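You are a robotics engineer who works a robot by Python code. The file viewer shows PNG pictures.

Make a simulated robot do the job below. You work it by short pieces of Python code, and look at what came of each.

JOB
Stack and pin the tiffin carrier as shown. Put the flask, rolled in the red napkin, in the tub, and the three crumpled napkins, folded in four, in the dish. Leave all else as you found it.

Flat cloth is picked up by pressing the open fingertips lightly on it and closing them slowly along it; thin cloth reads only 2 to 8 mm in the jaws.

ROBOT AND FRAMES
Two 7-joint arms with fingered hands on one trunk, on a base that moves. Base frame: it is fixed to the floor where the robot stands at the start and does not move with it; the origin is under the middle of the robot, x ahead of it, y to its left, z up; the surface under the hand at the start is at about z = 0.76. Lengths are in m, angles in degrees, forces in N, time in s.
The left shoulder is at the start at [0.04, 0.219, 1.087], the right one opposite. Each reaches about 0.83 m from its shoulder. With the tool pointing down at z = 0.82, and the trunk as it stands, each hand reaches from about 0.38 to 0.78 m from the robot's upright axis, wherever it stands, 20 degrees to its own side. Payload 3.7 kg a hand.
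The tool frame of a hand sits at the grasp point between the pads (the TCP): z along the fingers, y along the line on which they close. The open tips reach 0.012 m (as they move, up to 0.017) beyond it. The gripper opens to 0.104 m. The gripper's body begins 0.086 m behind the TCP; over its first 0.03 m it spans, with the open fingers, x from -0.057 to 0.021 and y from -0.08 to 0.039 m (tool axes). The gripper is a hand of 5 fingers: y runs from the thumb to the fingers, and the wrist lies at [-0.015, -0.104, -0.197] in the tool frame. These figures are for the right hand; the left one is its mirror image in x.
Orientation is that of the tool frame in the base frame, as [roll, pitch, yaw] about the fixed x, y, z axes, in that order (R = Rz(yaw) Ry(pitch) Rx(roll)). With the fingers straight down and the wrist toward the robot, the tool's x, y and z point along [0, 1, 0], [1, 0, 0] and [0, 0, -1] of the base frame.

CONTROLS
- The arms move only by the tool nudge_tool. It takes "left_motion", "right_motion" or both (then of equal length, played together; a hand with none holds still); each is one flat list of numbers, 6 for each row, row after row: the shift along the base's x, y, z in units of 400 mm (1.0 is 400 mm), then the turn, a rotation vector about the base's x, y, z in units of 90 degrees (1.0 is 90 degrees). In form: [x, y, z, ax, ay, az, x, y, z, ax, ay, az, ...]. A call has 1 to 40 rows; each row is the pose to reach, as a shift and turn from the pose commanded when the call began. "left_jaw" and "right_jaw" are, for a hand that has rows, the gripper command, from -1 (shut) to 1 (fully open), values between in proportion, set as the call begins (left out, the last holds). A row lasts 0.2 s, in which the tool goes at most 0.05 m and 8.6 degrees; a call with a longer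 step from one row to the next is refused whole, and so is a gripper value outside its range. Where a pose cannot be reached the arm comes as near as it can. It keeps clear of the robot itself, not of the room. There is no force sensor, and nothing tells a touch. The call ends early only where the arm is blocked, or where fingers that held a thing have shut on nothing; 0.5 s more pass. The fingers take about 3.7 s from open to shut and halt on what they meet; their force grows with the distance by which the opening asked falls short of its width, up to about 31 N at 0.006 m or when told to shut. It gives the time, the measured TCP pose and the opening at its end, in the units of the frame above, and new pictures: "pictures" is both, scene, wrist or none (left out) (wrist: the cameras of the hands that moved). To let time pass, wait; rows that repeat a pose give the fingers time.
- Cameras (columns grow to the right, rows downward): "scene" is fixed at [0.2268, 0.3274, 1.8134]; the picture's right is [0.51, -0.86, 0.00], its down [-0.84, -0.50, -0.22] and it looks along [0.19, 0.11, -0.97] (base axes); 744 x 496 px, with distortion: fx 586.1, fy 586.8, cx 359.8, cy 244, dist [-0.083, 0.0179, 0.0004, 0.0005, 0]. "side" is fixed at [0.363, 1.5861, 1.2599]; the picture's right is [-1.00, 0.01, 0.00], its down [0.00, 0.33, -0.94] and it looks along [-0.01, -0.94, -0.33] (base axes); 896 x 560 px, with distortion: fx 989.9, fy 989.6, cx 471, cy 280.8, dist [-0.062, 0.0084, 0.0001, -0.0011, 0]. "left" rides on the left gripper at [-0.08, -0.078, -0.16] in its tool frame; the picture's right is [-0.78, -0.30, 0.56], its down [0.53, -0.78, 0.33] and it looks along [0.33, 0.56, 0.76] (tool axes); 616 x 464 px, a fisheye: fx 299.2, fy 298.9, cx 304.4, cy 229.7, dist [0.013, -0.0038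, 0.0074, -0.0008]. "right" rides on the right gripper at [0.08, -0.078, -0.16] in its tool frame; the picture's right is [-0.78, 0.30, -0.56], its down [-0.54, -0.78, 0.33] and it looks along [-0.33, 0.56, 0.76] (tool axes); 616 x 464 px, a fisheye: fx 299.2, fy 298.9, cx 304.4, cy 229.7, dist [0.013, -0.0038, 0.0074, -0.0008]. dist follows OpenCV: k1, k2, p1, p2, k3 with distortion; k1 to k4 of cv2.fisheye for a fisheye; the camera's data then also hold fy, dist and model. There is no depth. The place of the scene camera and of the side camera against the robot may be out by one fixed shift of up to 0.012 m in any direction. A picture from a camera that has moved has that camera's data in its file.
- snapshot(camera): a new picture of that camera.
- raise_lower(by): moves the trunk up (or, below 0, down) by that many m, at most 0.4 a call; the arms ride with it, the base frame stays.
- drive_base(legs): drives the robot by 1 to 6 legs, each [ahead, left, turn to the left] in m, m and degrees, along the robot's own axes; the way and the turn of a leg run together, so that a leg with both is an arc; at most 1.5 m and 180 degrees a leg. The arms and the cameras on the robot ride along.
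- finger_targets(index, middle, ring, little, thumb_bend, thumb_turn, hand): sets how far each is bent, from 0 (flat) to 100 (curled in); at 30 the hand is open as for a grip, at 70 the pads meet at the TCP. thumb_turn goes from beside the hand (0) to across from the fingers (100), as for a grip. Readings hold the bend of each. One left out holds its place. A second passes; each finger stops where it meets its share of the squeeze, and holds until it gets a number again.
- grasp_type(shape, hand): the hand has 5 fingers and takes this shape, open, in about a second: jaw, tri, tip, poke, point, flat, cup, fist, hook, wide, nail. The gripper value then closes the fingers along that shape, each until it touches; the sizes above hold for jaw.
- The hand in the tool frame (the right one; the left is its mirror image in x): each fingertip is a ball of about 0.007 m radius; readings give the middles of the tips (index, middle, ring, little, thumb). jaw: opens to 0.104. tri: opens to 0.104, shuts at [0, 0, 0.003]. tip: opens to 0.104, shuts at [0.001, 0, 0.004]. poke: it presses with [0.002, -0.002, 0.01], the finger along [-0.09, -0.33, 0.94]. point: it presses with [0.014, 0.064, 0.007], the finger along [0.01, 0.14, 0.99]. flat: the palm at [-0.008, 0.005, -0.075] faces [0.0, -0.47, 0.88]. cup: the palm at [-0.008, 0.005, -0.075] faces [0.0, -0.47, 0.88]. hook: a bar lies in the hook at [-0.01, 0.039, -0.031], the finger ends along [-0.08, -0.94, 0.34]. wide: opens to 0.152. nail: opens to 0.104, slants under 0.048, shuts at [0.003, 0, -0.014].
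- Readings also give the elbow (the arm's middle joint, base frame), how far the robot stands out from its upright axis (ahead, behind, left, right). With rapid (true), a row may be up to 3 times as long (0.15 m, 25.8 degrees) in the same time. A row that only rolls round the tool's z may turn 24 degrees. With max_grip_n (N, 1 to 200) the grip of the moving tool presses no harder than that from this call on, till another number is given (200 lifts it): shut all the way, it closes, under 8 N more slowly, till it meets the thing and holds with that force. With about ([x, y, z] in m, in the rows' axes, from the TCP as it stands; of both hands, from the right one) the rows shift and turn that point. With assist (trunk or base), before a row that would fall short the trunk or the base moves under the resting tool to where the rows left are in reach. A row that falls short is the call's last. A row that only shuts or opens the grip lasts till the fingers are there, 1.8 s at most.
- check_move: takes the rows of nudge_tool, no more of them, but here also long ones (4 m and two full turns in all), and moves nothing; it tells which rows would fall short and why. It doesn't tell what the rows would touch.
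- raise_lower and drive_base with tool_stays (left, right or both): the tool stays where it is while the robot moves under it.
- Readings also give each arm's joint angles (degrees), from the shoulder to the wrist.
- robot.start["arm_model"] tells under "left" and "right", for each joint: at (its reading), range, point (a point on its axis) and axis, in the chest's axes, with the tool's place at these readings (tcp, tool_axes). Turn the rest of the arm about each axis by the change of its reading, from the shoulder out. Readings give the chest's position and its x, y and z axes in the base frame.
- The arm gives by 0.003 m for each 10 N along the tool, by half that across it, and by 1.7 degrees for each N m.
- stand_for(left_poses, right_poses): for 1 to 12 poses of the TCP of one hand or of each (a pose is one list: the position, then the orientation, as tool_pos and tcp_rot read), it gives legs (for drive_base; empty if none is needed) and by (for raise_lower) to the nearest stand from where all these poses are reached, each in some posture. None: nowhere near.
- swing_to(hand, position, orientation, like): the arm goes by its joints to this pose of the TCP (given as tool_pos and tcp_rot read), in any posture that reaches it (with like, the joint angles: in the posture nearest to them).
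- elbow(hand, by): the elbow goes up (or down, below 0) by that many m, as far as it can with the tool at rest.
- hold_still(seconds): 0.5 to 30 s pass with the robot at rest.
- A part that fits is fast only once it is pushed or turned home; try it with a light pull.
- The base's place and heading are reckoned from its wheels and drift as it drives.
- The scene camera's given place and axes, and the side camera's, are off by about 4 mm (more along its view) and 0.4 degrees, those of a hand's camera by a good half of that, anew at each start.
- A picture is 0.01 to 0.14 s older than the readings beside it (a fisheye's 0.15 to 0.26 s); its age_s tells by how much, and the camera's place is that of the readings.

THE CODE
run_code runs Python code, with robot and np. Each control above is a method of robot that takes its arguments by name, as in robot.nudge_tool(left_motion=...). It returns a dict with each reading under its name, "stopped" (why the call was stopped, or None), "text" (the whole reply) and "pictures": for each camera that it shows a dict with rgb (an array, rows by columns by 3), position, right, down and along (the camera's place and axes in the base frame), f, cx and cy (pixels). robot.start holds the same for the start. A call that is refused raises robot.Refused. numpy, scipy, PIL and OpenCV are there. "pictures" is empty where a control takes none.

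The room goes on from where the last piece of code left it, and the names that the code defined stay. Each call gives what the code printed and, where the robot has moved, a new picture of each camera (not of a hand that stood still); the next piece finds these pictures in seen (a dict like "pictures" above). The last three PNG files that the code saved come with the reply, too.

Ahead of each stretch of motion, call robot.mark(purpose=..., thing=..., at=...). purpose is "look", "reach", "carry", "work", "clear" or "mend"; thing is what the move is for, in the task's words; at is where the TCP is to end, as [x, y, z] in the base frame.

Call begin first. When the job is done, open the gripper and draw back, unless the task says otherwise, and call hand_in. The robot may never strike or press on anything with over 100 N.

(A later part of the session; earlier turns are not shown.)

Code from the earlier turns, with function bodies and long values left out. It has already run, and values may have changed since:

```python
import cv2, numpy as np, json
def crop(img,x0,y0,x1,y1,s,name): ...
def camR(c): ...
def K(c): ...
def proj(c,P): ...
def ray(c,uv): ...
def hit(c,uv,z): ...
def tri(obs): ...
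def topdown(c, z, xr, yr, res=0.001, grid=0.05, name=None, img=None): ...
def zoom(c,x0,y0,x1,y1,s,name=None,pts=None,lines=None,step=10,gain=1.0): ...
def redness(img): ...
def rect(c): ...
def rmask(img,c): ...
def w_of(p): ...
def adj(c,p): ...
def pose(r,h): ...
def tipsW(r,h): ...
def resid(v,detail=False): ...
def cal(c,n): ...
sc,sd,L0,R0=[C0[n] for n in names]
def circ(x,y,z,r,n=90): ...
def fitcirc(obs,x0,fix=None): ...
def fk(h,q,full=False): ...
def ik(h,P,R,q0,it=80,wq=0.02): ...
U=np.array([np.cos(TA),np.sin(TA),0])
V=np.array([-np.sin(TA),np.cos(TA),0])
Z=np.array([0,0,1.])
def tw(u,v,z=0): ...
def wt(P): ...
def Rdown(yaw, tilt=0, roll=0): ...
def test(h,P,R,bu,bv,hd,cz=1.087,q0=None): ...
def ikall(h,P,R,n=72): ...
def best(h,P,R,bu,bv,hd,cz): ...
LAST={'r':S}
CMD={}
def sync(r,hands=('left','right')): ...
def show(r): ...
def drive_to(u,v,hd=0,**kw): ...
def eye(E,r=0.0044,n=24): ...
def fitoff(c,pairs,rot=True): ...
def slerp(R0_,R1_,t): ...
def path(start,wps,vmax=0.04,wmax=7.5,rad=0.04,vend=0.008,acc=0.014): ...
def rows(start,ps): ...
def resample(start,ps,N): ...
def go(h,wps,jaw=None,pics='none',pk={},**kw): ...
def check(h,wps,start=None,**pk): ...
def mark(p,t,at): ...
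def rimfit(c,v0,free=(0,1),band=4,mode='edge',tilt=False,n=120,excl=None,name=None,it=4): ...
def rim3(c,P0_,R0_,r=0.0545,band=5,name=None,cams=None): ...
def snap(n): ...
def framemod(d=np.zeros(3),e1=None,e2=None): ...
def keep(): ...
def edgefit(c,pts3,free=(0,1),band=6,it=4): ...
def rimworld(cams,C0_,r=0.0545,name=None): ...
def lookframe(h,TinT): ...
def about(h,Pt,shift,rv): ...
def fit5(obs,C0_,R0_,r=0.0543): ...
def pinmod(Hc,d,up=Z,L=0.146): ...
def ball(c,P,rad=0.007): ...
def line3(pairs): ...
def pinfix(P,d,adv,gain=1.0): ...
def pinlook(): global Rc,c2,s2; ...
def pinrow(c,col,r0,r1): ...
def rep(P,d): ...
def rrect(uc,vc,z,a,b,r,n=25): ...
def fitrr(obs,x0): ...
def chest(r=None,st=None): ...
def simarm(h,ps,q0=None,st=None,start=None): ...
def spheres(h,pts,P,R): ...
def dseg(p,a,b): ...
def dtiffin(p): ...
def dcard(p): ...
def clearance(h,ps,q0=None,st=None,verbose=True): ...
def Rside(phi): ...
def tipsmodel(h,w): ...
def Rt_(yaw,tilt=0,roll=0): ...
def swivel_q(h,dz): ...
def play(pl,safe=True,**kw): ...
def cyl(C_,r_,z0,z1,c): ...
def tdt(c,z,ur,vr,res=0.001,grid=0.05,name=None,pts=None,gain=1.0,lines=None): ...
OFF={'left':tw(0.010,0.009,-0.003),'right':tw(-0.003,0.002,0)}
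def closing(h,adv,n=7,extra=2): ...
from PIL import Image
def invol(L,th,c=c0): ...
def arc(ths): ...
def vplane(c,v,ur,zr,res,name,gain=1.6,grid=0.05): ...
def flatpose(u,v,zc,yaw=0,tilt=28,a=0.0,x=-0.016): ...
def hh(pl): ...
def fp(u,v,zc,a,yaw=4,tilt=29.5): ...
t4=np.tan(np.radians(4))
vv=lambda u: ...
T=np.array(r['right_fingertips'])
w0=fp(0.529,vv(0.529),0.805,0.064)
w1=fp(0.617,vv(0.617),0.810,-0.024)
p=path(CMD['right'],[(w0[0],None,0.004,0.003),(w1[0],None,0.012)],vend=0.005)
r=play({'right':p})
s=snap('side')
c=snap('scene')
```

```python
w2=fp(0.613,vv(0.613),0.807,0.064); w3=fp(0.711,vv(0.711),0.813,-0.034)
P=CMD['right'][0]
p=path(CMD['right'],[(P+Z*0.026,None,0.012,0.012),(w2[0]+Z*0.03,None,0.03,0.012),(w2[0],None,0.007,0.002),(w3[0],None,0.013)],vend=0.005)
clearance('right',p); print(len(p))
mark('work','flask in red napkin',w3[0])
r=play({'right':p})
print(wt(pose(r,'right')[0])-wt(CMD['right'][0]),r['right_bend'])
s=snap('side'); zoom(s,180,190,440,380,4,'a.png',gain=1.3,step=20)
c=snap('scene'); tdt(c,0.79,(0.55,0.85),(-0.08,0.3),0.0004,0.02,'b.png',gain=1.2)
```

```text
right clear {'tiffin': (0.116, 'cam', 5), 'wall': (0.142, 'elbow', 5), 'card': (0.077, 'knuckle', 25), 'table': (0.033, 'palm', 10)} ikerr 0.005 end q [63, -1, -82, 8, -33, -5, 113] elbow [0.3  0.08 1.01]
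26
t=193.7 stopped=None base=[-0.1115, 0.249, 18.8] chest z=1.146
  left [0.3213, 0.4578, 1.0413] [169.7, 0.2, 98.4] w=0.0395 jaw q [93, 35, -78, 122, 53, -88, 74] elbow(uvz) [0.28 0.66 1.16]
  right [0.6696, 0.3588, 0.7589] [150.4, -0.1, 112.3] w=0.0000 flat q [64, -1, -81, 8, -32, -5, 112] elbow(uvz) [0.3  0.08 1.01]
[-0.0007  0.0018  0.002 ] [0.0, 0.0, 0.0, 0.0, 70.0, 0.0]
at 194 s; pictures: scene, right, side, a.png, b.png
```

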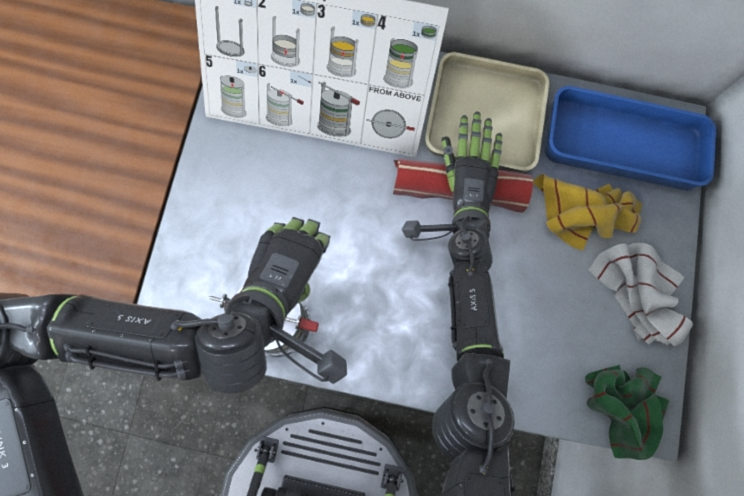

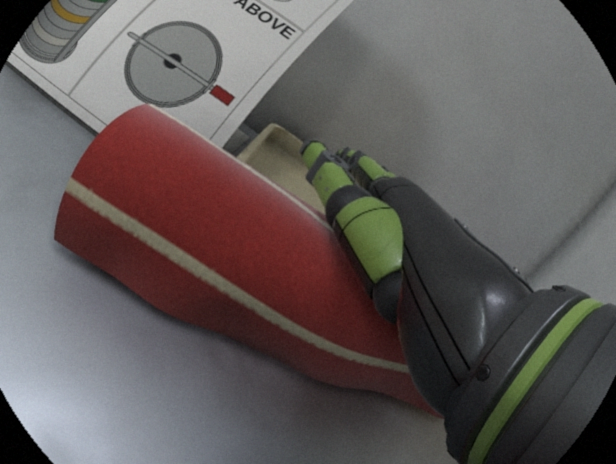

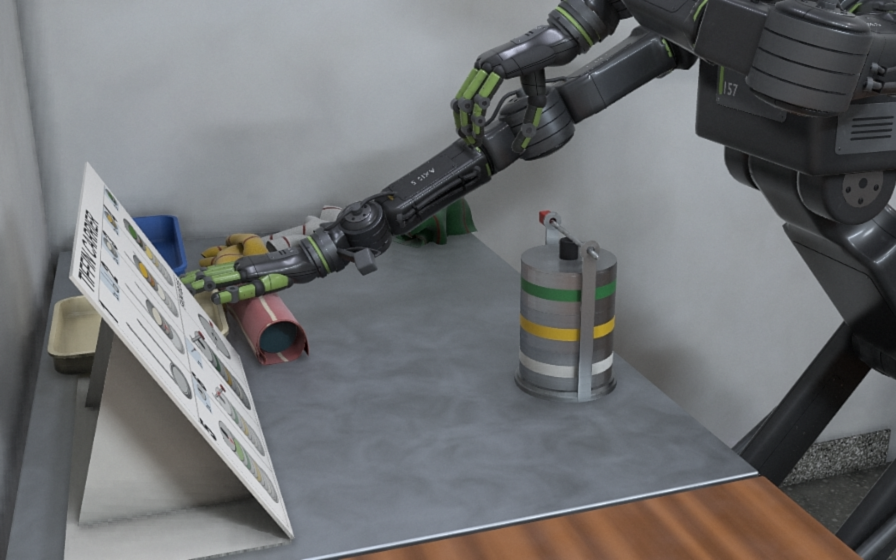

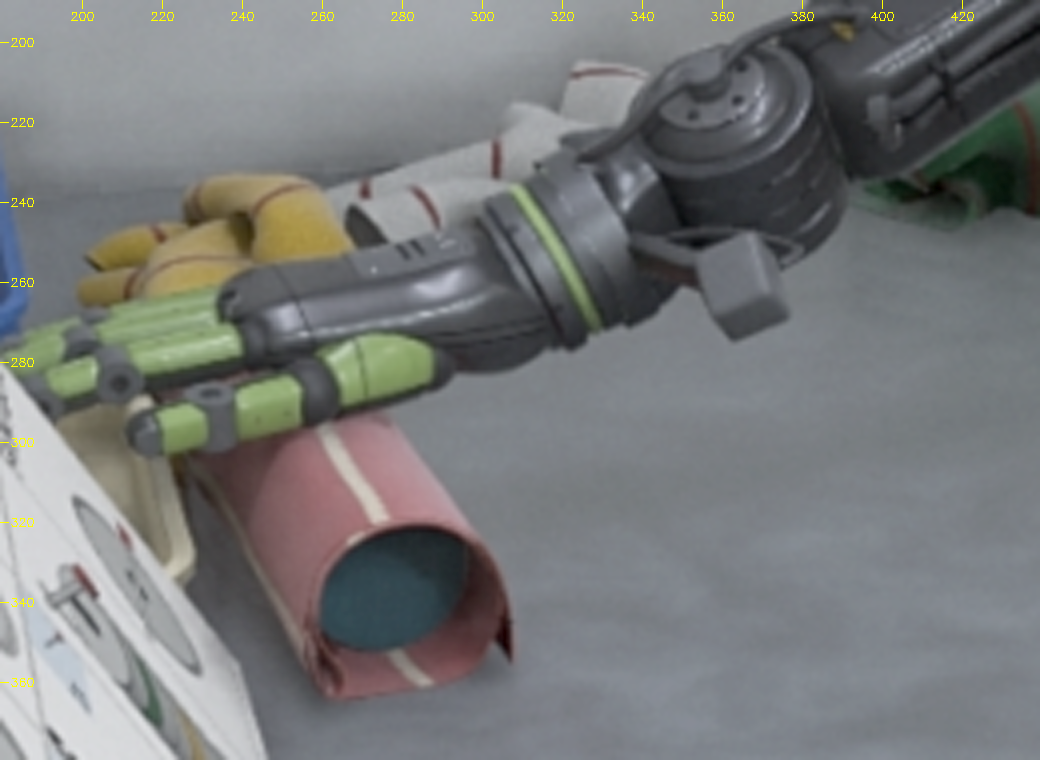

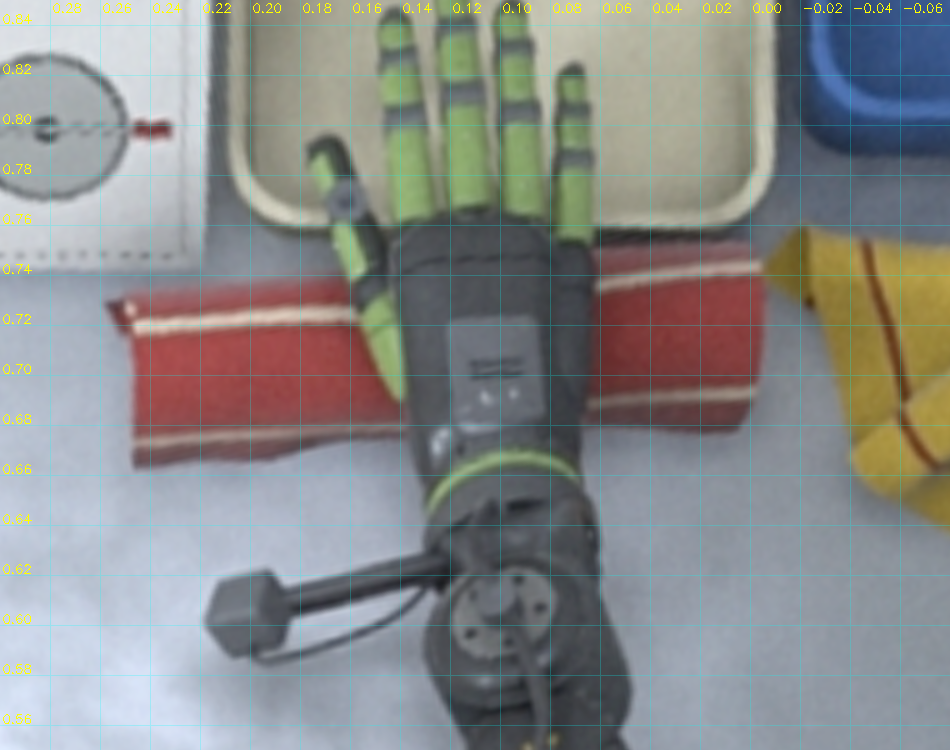

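```python
P=tw(0.876,-0.170,0.797)
for cz in (1.147,1.12,1.09):
  for bu,bv,hd in ((0.12,0.26,0),(0.15,0.26,0),(0.15,0.22,0),(0.12,0.26,12),(0.12,0.24,20),(0.15,0.26,12)):
    print(cz,bu,bv,hd,[round(float(best('right',P,Rt_(0,t),bu,bv,hd,cz)[0])) for t in (10,15,20,25,30)],round(float(best('right',tw(0.712,0.13,0.79),Rt_(4,20),bu,bv,hd,cz)[0])))
tdt(sc,0.81,(0.76,0.98),(-0.37,0.02),0.0004,0.01,'a.png',gain=1.5)
```

```text
1.147 0.12 0.26 0 [-99, -99, -99, -99, -99] 50
1.147 0.15 0.26 0 [-99, 15, 26, 31, 34] 43
1.147 0.15 0.22 0 [22, 31, 37, 41, 43] 45
1.147 0.12 0.26 12 [13, 27, 33, 37, 39] 39
1.147 0.12 0.24 20 [41, 46, 49, 52, 53] 34
1.147 0.15 0.26 12 [40, 45, 49, 51, 52] 33
1.12 0.12 0.26 0 [-99, -99, -99, -99, 16] 47
1.12 0.15 0.26 0 [-99, 26, 33, 38, 41] 40
1.12 0.15 0.22 0 [29, 37, 43, 46, 49] 42
1.12 0.12 0.26 12 [25, 34, 39, 43, 45] 36
1.12 0.12 0.24 20 [45, 50, 54, 56, 58] 30
1.12 0.15 0.26 12 [44, 50, 53, 56, 57] 30
1.09 0.12 0.26 0 [-99, -99, -99, 22, 28] 44
1.09 0.15 0.26 0 [22, 33, 39, 43, 46] 37
1.09 0.15 0.22 0 [35, 42, 47, 51, 53] 39
1.09 0.12 0.26 12 [31, 39, 44, 48, 50] 33
1.09 0.12 0.24 20 [49, 54, 58, 60, 62] 27
1.09 0.15 0.26 12 [48, 53, 57, 60, 62] 27
at 194 s; pictures: a.png
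```

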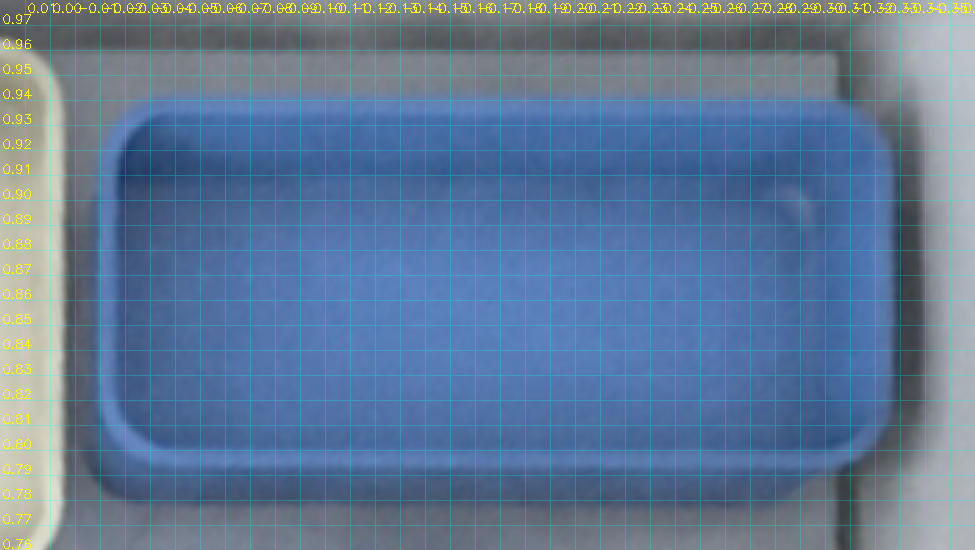

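```python
P=CMD['right'][0]; Rg=Rt_(4,20)
Hov=tw(0.703,0.128,0.868)-OFF['right']
p=path(CMD['right'],[(P+Z*0.03-U*0.004,None,0.012,0.015),(Hov,Rg,0.025)])
clearance('right',p)
mark('reach','flask in red napkin',Hov)
r=play({'right':p})
r=robot.grasp_type(shape='jaw',hand='right'); LAST['r']=r
# simulate the elbow while the base moves
q=r['right_joint angles']
for t in np.linspace(0.1,1,10):
    st=(-0.03+0.17*t,0.27-0.01*t,10*t,1.147); res,sim=clearance('right',[CMD['right']]*3,q0=q,st=st,verbose=False); q=sim[-1][0]
print(res,np.round(q),np.round(wt(sim[-1][2][1]),2))
P1=tw(0.876,-0.170,0.797)
pp=path((Hov,Rg),[(tw(0.712,0.128,0.79),None),(tw(0.712,0.128,0.88),None),(P1+Z*0.08,Rt_(0,20)),(P1,None)])
_=clearance('right',pp,q0=q,st=(0.14,0.26,10,1.147))
```

```text
right clear {'tiffin': (0.172, 'fore', 0), 'wall': (0.359, 'upper', 0), 'card': (0.081, 'knuckle', 0), 'table': (0.053, 'palm', 0)} ikerr 0.054 end q [79, -3, -77, 3, 73, -32, 3] elbow [0.32 0.09 1.09]
t=196.2 stopped=None base=[-0.1116, 0.249, 18.8] chest z=1.146
  left [0.3218, 0.4571, 1.0413] [169.8, 0.1, 98.4] w=0.0395 jaw q [93, 35, -78, 122, 53, -88, 74] elbow(uvz) [0.28 0.66 1.16]
  right [0.6298, 0.343, 0.8692] [159.8, -0.1, 112.5] w=0.0000 flat q [81, 24, -98, 62, 34, -36, 68] elbow(uvz) [ 0.3  -0.06  1.1 ]
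{'tiffin': (0.193, 'cam', 2), 'wall': (0.118, 'elbow', 0), 'card': (0.137, 'knuckle', 2), 'table': (0.16, 'knuckle', 2)} [ 75.  57. -98. 117.  13. -65.  91.] [ 0.44 -0.17  1.09]
right clear {'tiffin': (0.188, 'cam', 1), 'wall': (0.079, 'elbow', 9), 'card': (0.109, 'knuckle', 2), 'table': (0.089, 'knuckle', 16)} ikerr 0.000 end q [68, 54, -94, 42, 111, -8, -15] elbow [ 0.44 -0.15  1.07]
at 197 s; pictures: scene, right, side
```

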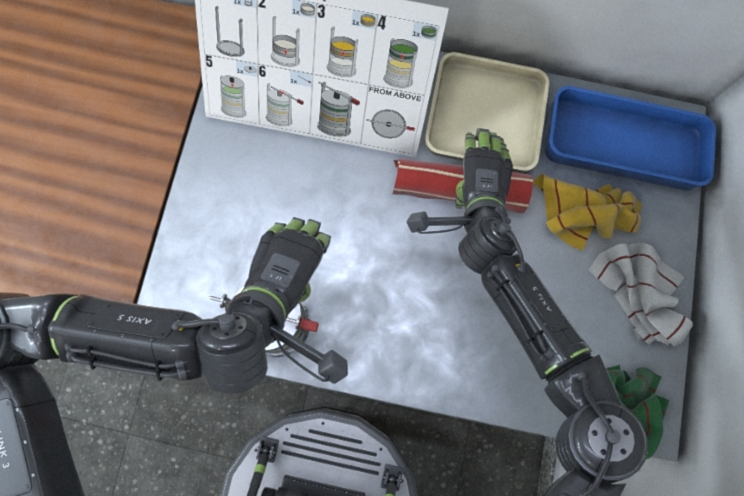

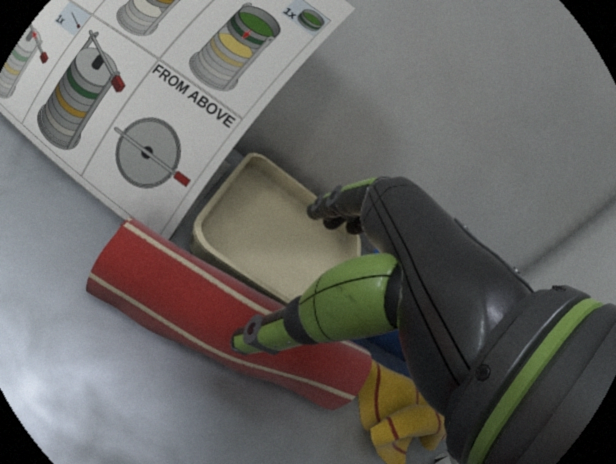

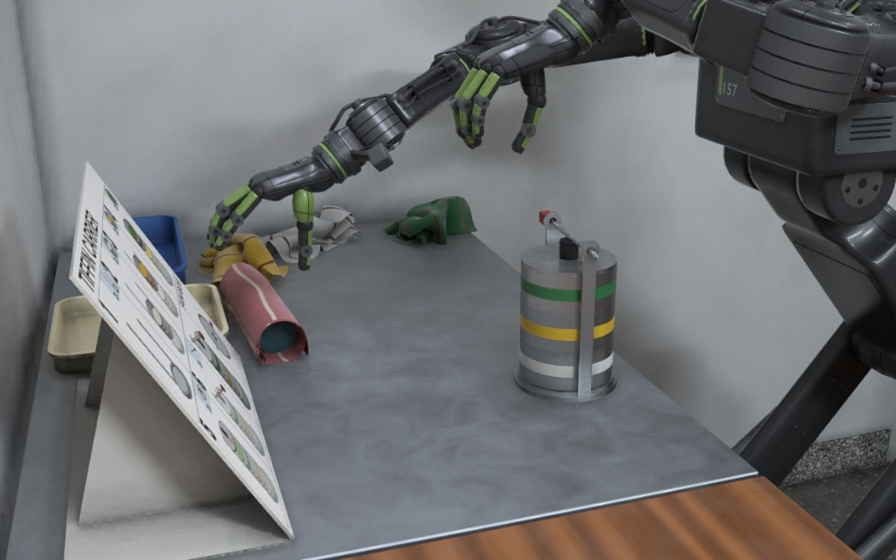

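```python
mark('reach','flask in red napkin',Hov)
r=drive_to(0.14,0.26,10,tool_stays='right'); LAST['r']=r
print(r['text'][:300])
print(np.round(wt(np.r_[r['robot x, y, heading'][:2],0]),3))
c=snap('scene'); s=snap('side'); cr=snap('right')
T=np.array(tipsW(r,'right'))+OFF['right']
zoom(c,430,100,540,230,7,'a.png',pts=proj(c,T),gain=1.3)
zoom(s,180,150,400,370,4,'b.png',pts=proj(s,T),gain=1.3,step=20)
Image.fromarray(np.hstack([tdt(cr,0.79,(0.62,0.86),(-0.05,0.28),0.0005,0.02,gain=1.3),tdt(c,0.79,(0.62,0.86),(-0.05,0.28),0.0005,0.02,gain=1.3)])).save('c.png')
```

```text
t=201.2 stopped=None base=[0.0527, 0.2906, 28.4] chest z=1.147
  left [0.4427, 0.5709, 1.0413] [169.8, 0.1, 108.5] w=0.0395 jaw q [93, 35, -78, 122, 53, -88, 74] elbow(uvz) [0.38 0.69 1.16]
  right [0.6303, 0.3484, 0.8691] [159.9, -0.1, 112.8] w=0.0954 jaw q [74, 56, -96, 117, 13, -66, 90] elbow(uvz) [ 0.45 -0.16  1.09]
time_s: 201.2
left_tool_pos: [0.4427, 0.5709, 1.0413]
left_tcp_rot: [169.8, 0.1, 108.5]
left_grip_width: 0.0395
left_shape: jaw
left_bend: [54.0, 54.0, 55.0, 55.0, 55.0, 100.0]
left_fingertips: [[-0.0054, 0.027, 0.004], [0.0107, 0.027, 0.0038], [0.0265, 0.0275, 0.0003], [0.0422, 0.0296, -0.0121], [-
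[0.142 0.259 0.   ]
at 202 s; pictures: scene, right, left, side, a.png, b.png, c.png
```

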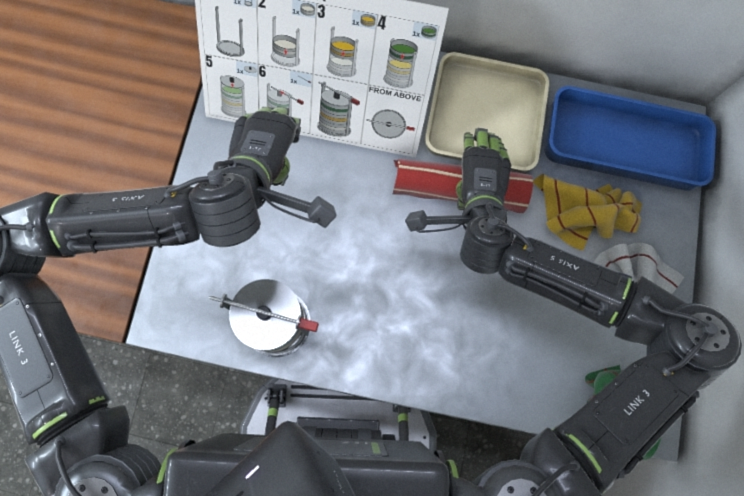

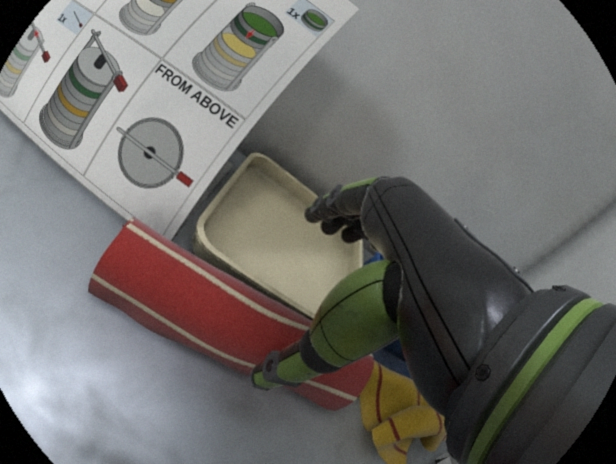

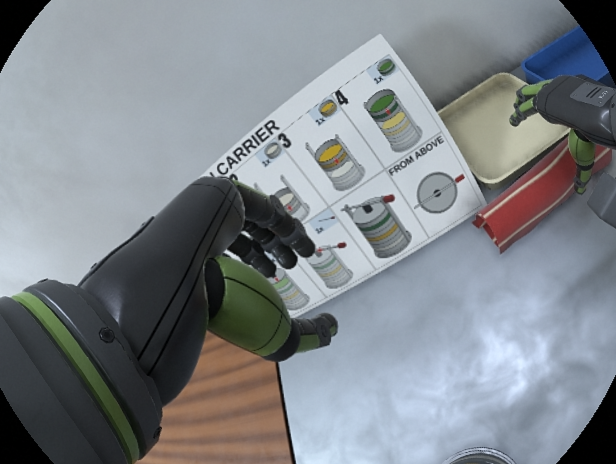

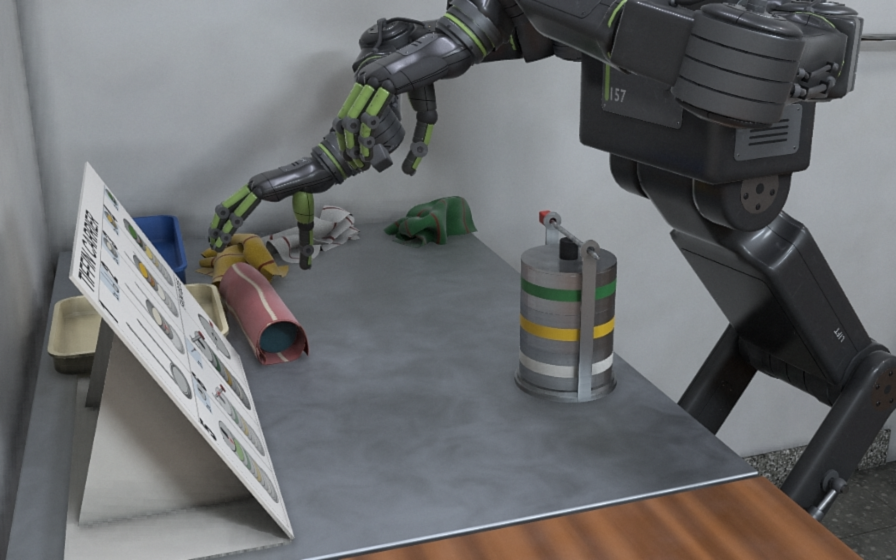

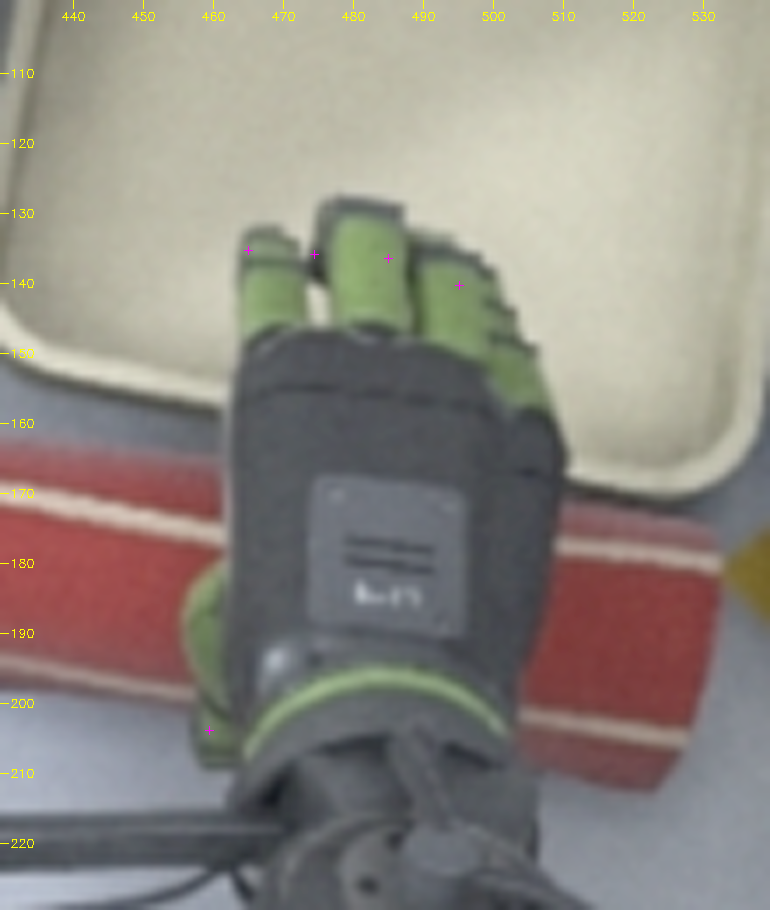

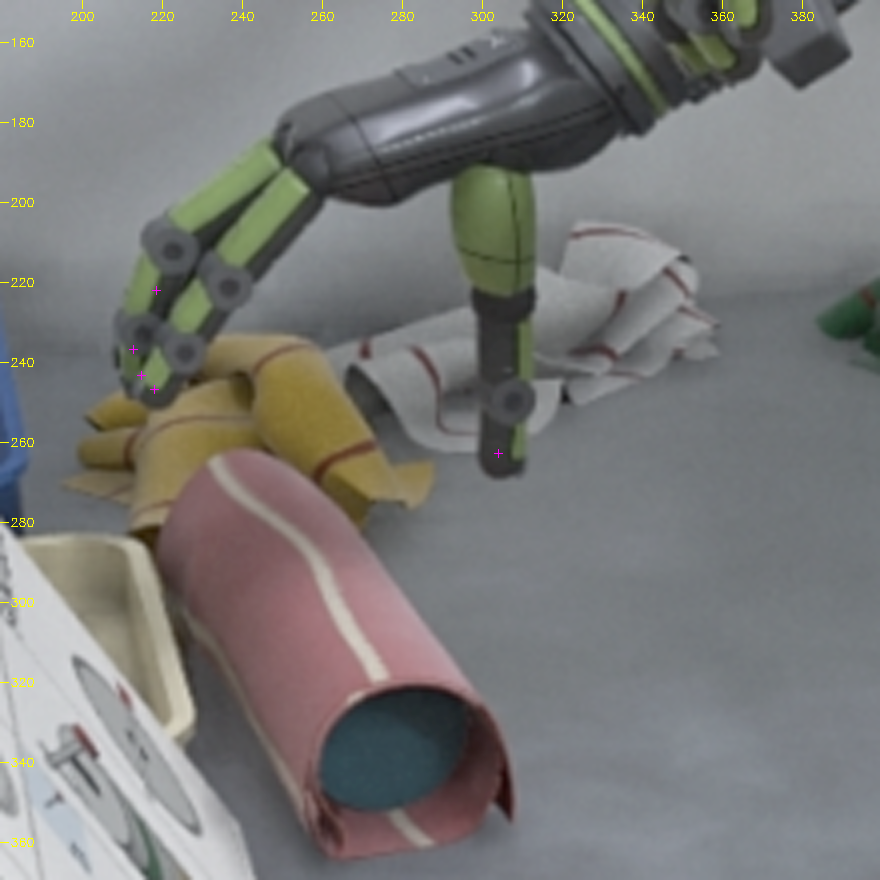

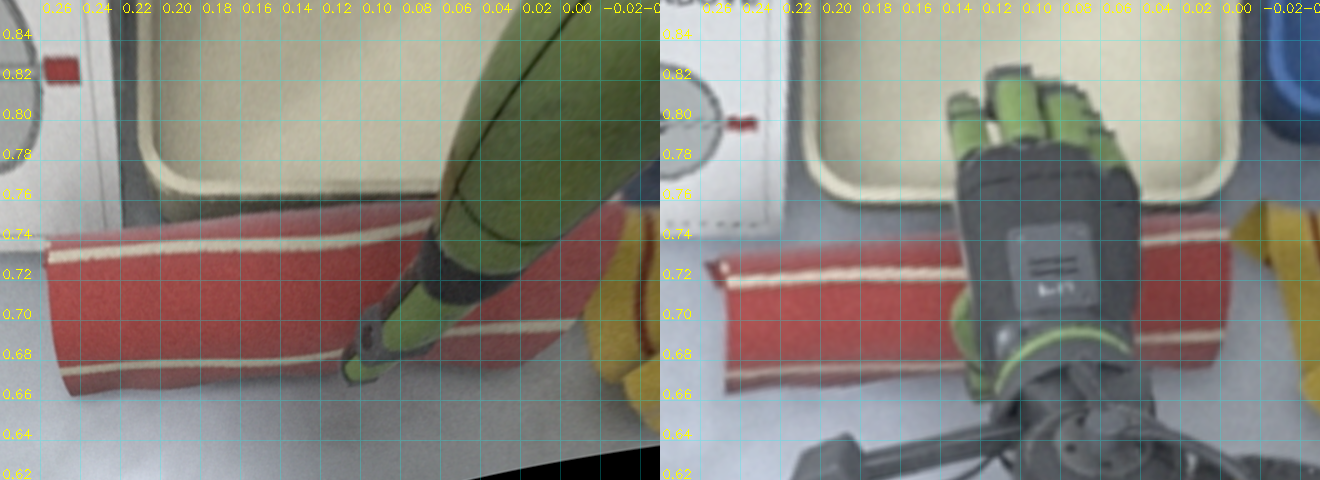

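```python
OFF['right']=tw(-0.004,-0.001,0)
Rg=Rt_(4.5,20); G=tw(0.712,0.130,0.7895)-OFF['right']
mark('reach','flask in red napkin',G)
r=go('right',[(tw(0.703,0.130,0.822)-OFF['right'],Rg,0.014),(G,None,0.008)],jaw=0.086/0.052-1,pk=dict(rad=0.015,vend=0.004))
s=snap('side'); zoom(s,180,190,400,380,4,'a.png',gain=1.3,step=20)
r=play({'right':[CMD['right']]},jaw={'right':-1},max_grip_n=25)
print(r['right_grip_width'],r['right_bend'],r['right_fingertips'])
s=snap('side'); zoom(s,180,190,400,380,4,'b.png',gain=1.3,step=20)
```

```text
t=204.4 stopped=None base=[0.0525, 0.2905, 28.4] chest z=1.147
  left [0.4428, 0.5708, 1.0412] [169.8, 0.1, 108.5] w=0.0395 jaw q [93, 35, -78, 122, 53, -88, 74] elbow(uvz) [0.38 0.69 1.16]
  right [0.6381, 0.3502, 0.7897] [160.0, 0.0, 112.8] w=0.0866 jaw q [65, 51, -98, 107, 2, -60, 97] elbow(uvz) [ 0.45 -0.15  1.06]
t=207.5 stopped=None base=[0.0525, 0.2905, 28.4] chest z=1.147
  left [0.4426, 0.5708, 1.0413] [169.8, 0.1, 108.5] w=0.0395 jaw q [93, 35, -78, 122, 53, -88, 74] elbow(uvz) [0.38 0.69 1.16]
  right [0.6368, 0.3505, 0.791] [160.1, 0.0, 112.9] w=0.0486 jaw q [65, 51, -98, 107, 2, -60, 97] elbow(uvz) [ 0.45 -0.15  1.05]
0.0486 [57.0, 57.0, 59.0, 62.0, 47.0, 98.0] [[0.0055, 0.0237, 0.0037], [-0.0114, 0.0233, 0.0037], [-0.0286, 0.0207, 0.0005], [-0.0436, 0.0202, -0.0114], [0.0029, -0.0442, 0.0032]]
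at 208 s; pictures: scene, right, side, a.png, b.png
```

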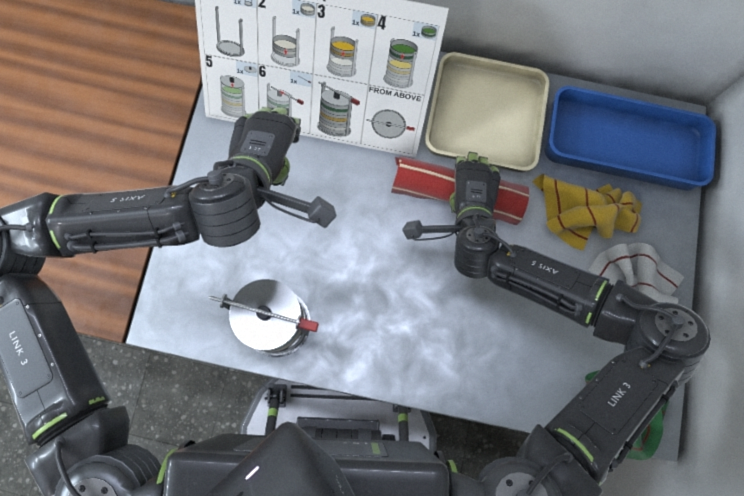

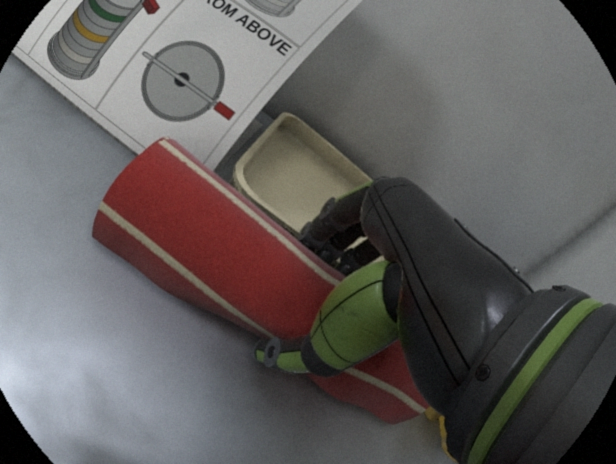

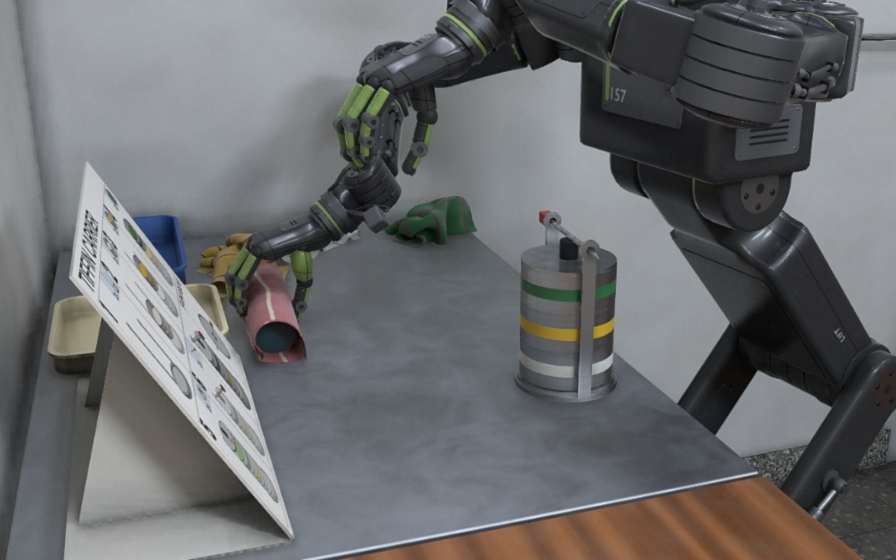

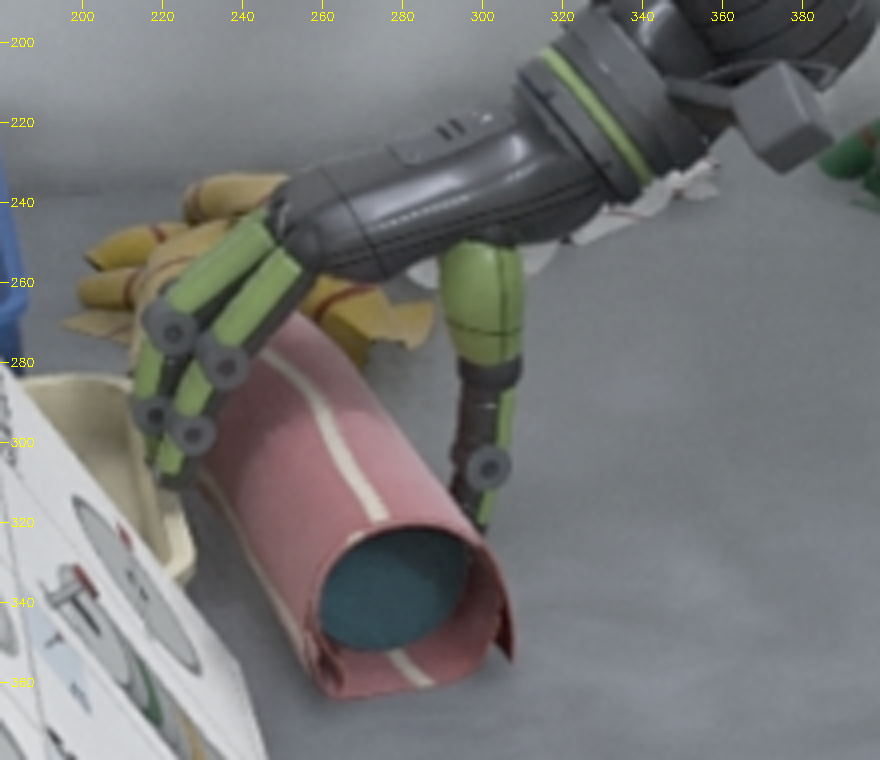

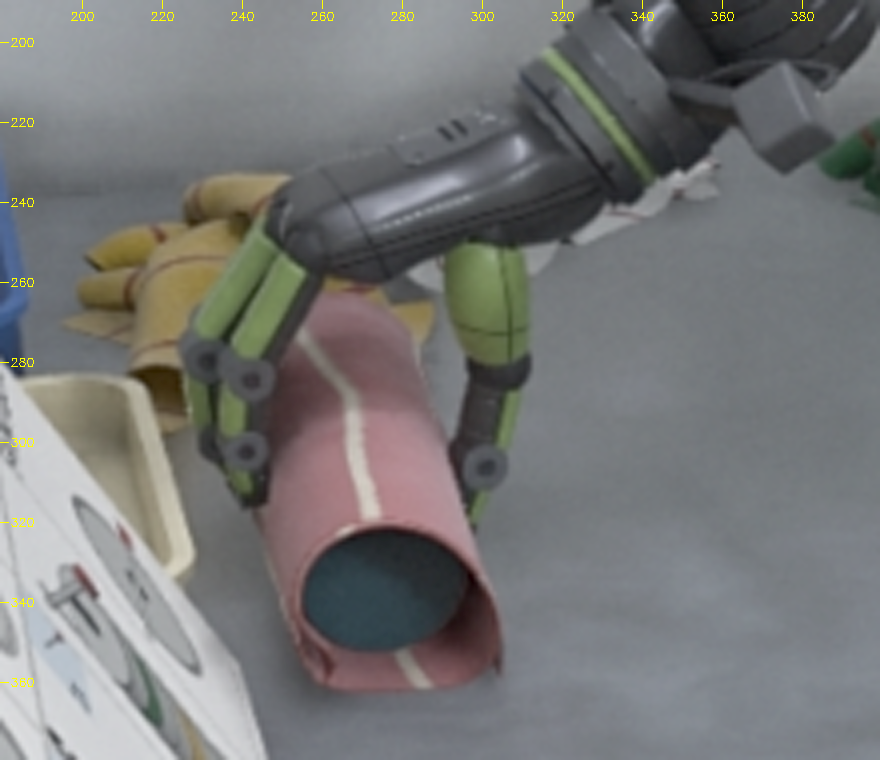

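```python
mark('carry','flask in red napkin',tw(0.885,-0.17,0.797))
P=CMD['right'][0]
r=go('right',[(P+Z*0.015,None,0.005,0.005),(P+Z*0.09-V*0.01,None,0.015)])
print(r['right_grip_width'],r['right_bend'],r['right_fingertips'])
s=snap('side'); zoom(s,180,130,400,330,4,'a.png',gain=1.3,step=20)
c=snap('scene'); tdt(c,0.879,(0.60,0.82),(-0.06,0.30),0.0004,0.02,'b.png',gain=1.2)
print(wt(pose(r,'right')[0]+OFF['right']))
```

```text
t=210.3 stopped=None base=[0.0525, 0.2905, 28.4] chest z=1.147
  left [0.4432, 0.5706, 1.0411] [169.8, 0.1, 108.5] w=0.0395 jaw q [93, 35, -78, 122, 53, -88, 74] elbow(uvz) [0.38 0.69 1.16]
  right [0.6412, 0.3395, 0.8797] [159.9, 0.0, 112.7] w=0.0467 jaw q [75, 58, -95, 117, 15, -64, 88] elbow(uvz) [ 0.44 -0.17  1.1 ]
0.0467 [57.0, 58.0, 60.0, 63.0, 47.0, 97.0] [[0.0061, 0.0241, 0.0038], [-0.0108, 0.0235, 0.0045], [-0.0286, 0.0207, 0.0005], [-0.0433, 0.0194, -0.0118], [0.0036, -0.0463, 0.0026]]
[0.7116 0.1187 0.8797]
at 211 s; pictures: scene, right, side, a.png, b.png
```

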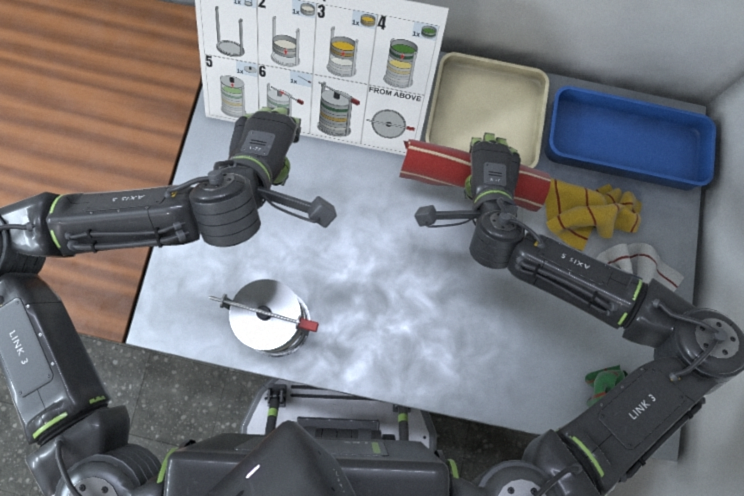

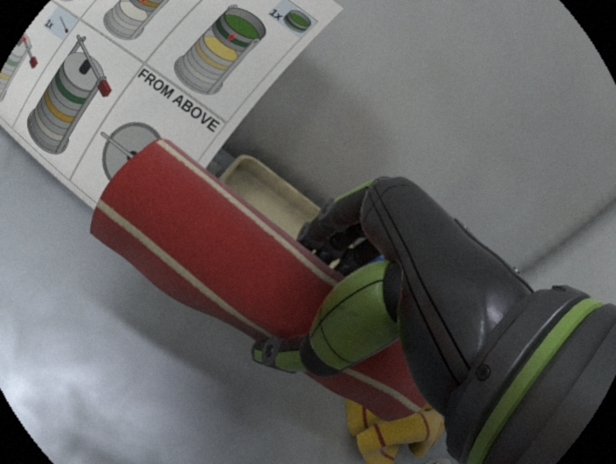

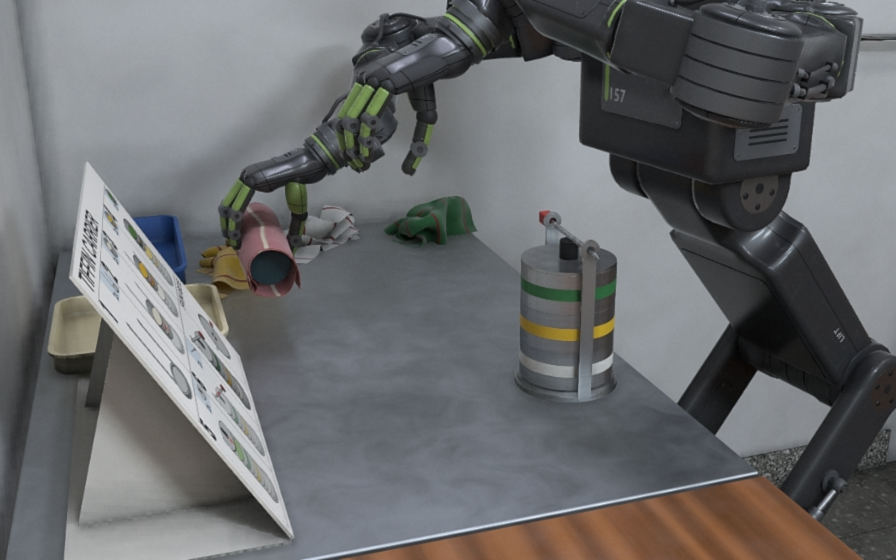

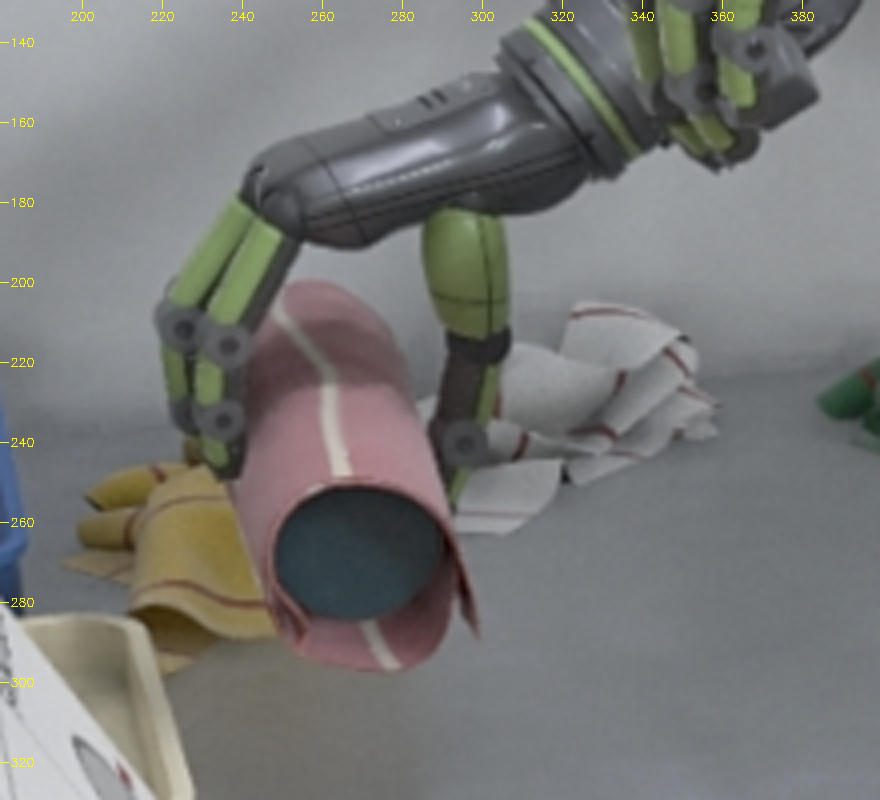

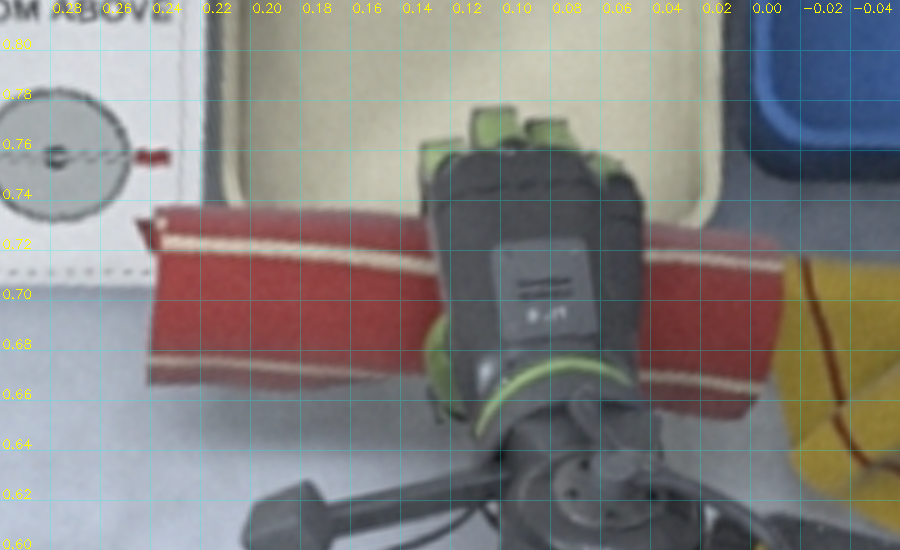

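```python
Rt2=Rt_(7,20); T1=tw(0.874,-0.176,0.7965)-OFF['right']
mark('carry','flask in red napkin',T1)
p=path(CMD['right'],[(T1+Z*0.075-U*0.004,Rt2,0.035,0.025),(T1+Z*0.035,None,0.012)],vend=0.004)
clearance('right',p)
r=play({'right':p})
print(r['right_grip_width'],wt(pose(r,'right')[0]+OFF['right']))
c=snap('scene'); tdt(c,0.82,(0.76,0.98),(-0.37,0.02),0.0004,0.02,'a.png',gain=1.3)
```

```text
right clear {'tiffin': (0.222, 'cam', 0), 'wall': (0.071, 'elbow', 5), 'card': (0.141, 'knuckle', 0), 'table': (0.123, 'knuckle', 14)} ikerr 0.000 end q [69, 56, -88, 43, 128, -17, -39] elbow [ 0.44 -0.17  1.08]
t=215.3 stopped=None base=[0.0525, 0.2905, 28.4] chest z=1.149
  left [0.4435, 0.5707, 1.0414] [169.8, 0.1, 108.5] w=0.0395 jaw q [92, 35, -79, 122, 53, -87, 74] elbow(uvz) [0.38 0.69 1.17]
  right [0.8889, 0.1098, 0.8303] [160.1, 0.1, 115.1] w=0.0456 jaw q [67, 56, -85, 42, 125, -17, -39] elbow(uvz) [ 0.44 -0.17  1.08]
0.0456 [ 0.8741 -0.1774  0.8303]
at 216 s; pictures: scene, right, side, a.png
```

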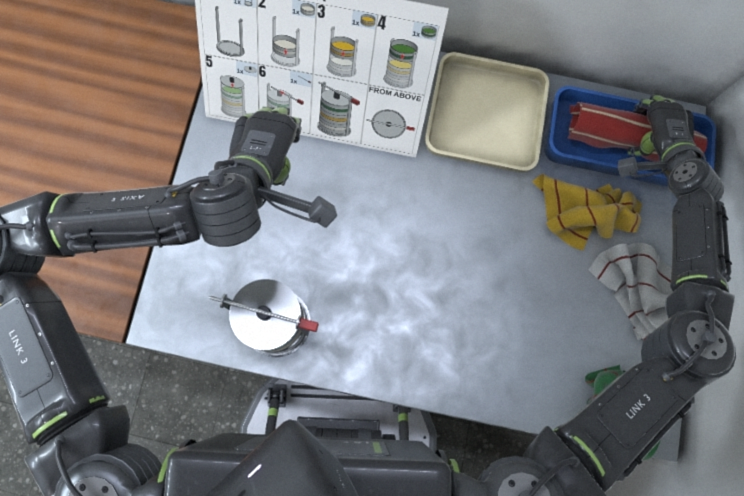

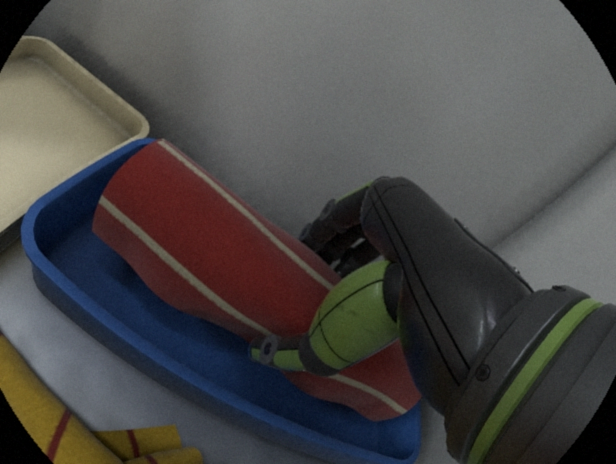

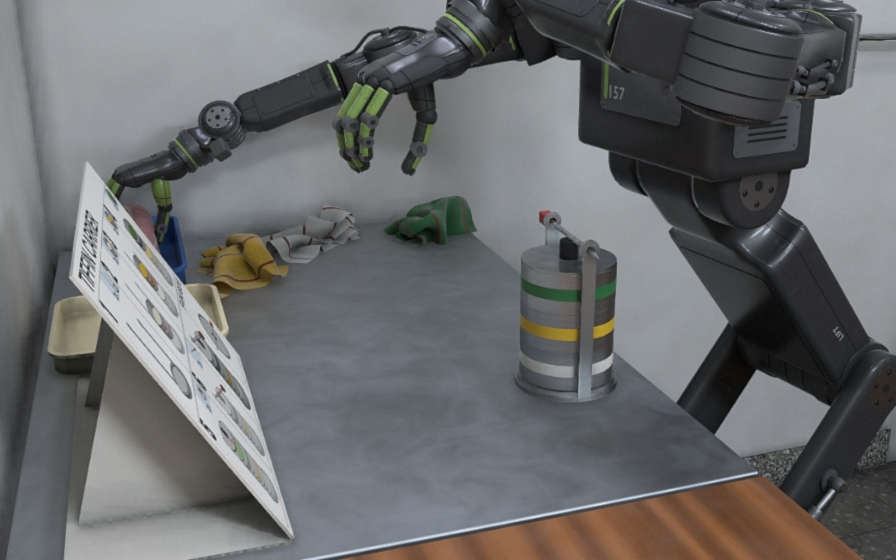

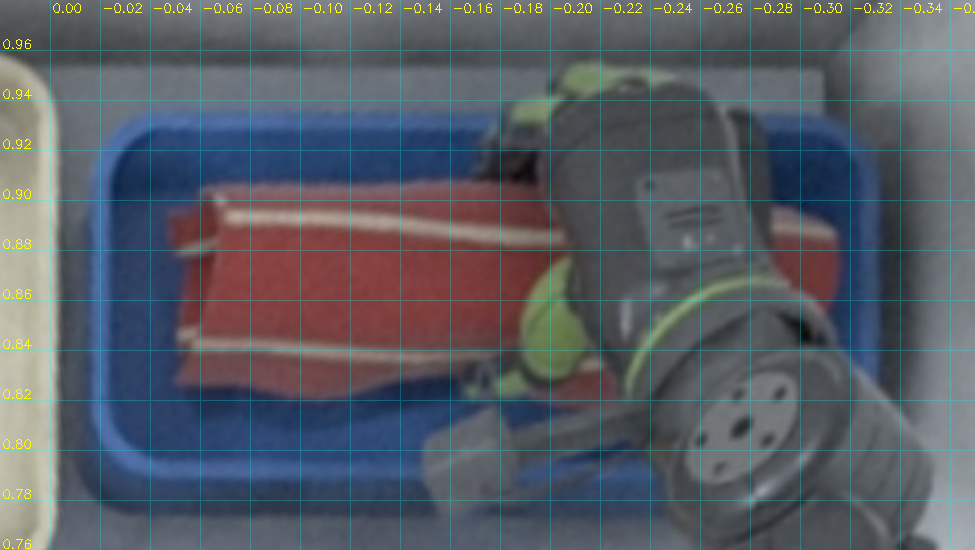

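```python
r=go('right',[(T1,None,0.008)],pk=dict(vend=0.003))
print(r['right_grip_width'],wt(pose(r,'right')[0])-wt(CMD['right'][0]),r['right_fingertips'])
cr=snap('right'); Image.fromarray(cr['rgb']).save('a.png')
```

```text
t=217.2 stopped=None base=[0.0525, 0.2905, 28.4] chest z=1.150
  left [0.4423, 0.5708, 1.0416] [169.7, 0.1, 108.5] w=0.0395 jaw q [92, 35, -79, 122, 53, -87, 74] elbow(uvz) [0.38 0.69 1.17]
  right [0.8889, 0.1105, 0.7997] [159.9, 0.2, 115.5] w=0.0452 jaw q [60, 51, -74, 34, 130, -20, -51] elbow(uvz) [ 0.44 -0.15  1.05]
0.0452 [ 0.0003 -0.0007  0.0032] [[0.0049, 0.0247, 0.005], [-0.0128, 0.0223, 0.0051], [-0.0286, 0.0207, 0.0005], [-0.0424, 0.0165, -0.0115], [0.0072, -0.0463, 0.004]]
at 218 s; pictures: scene, right, side, a.png
```

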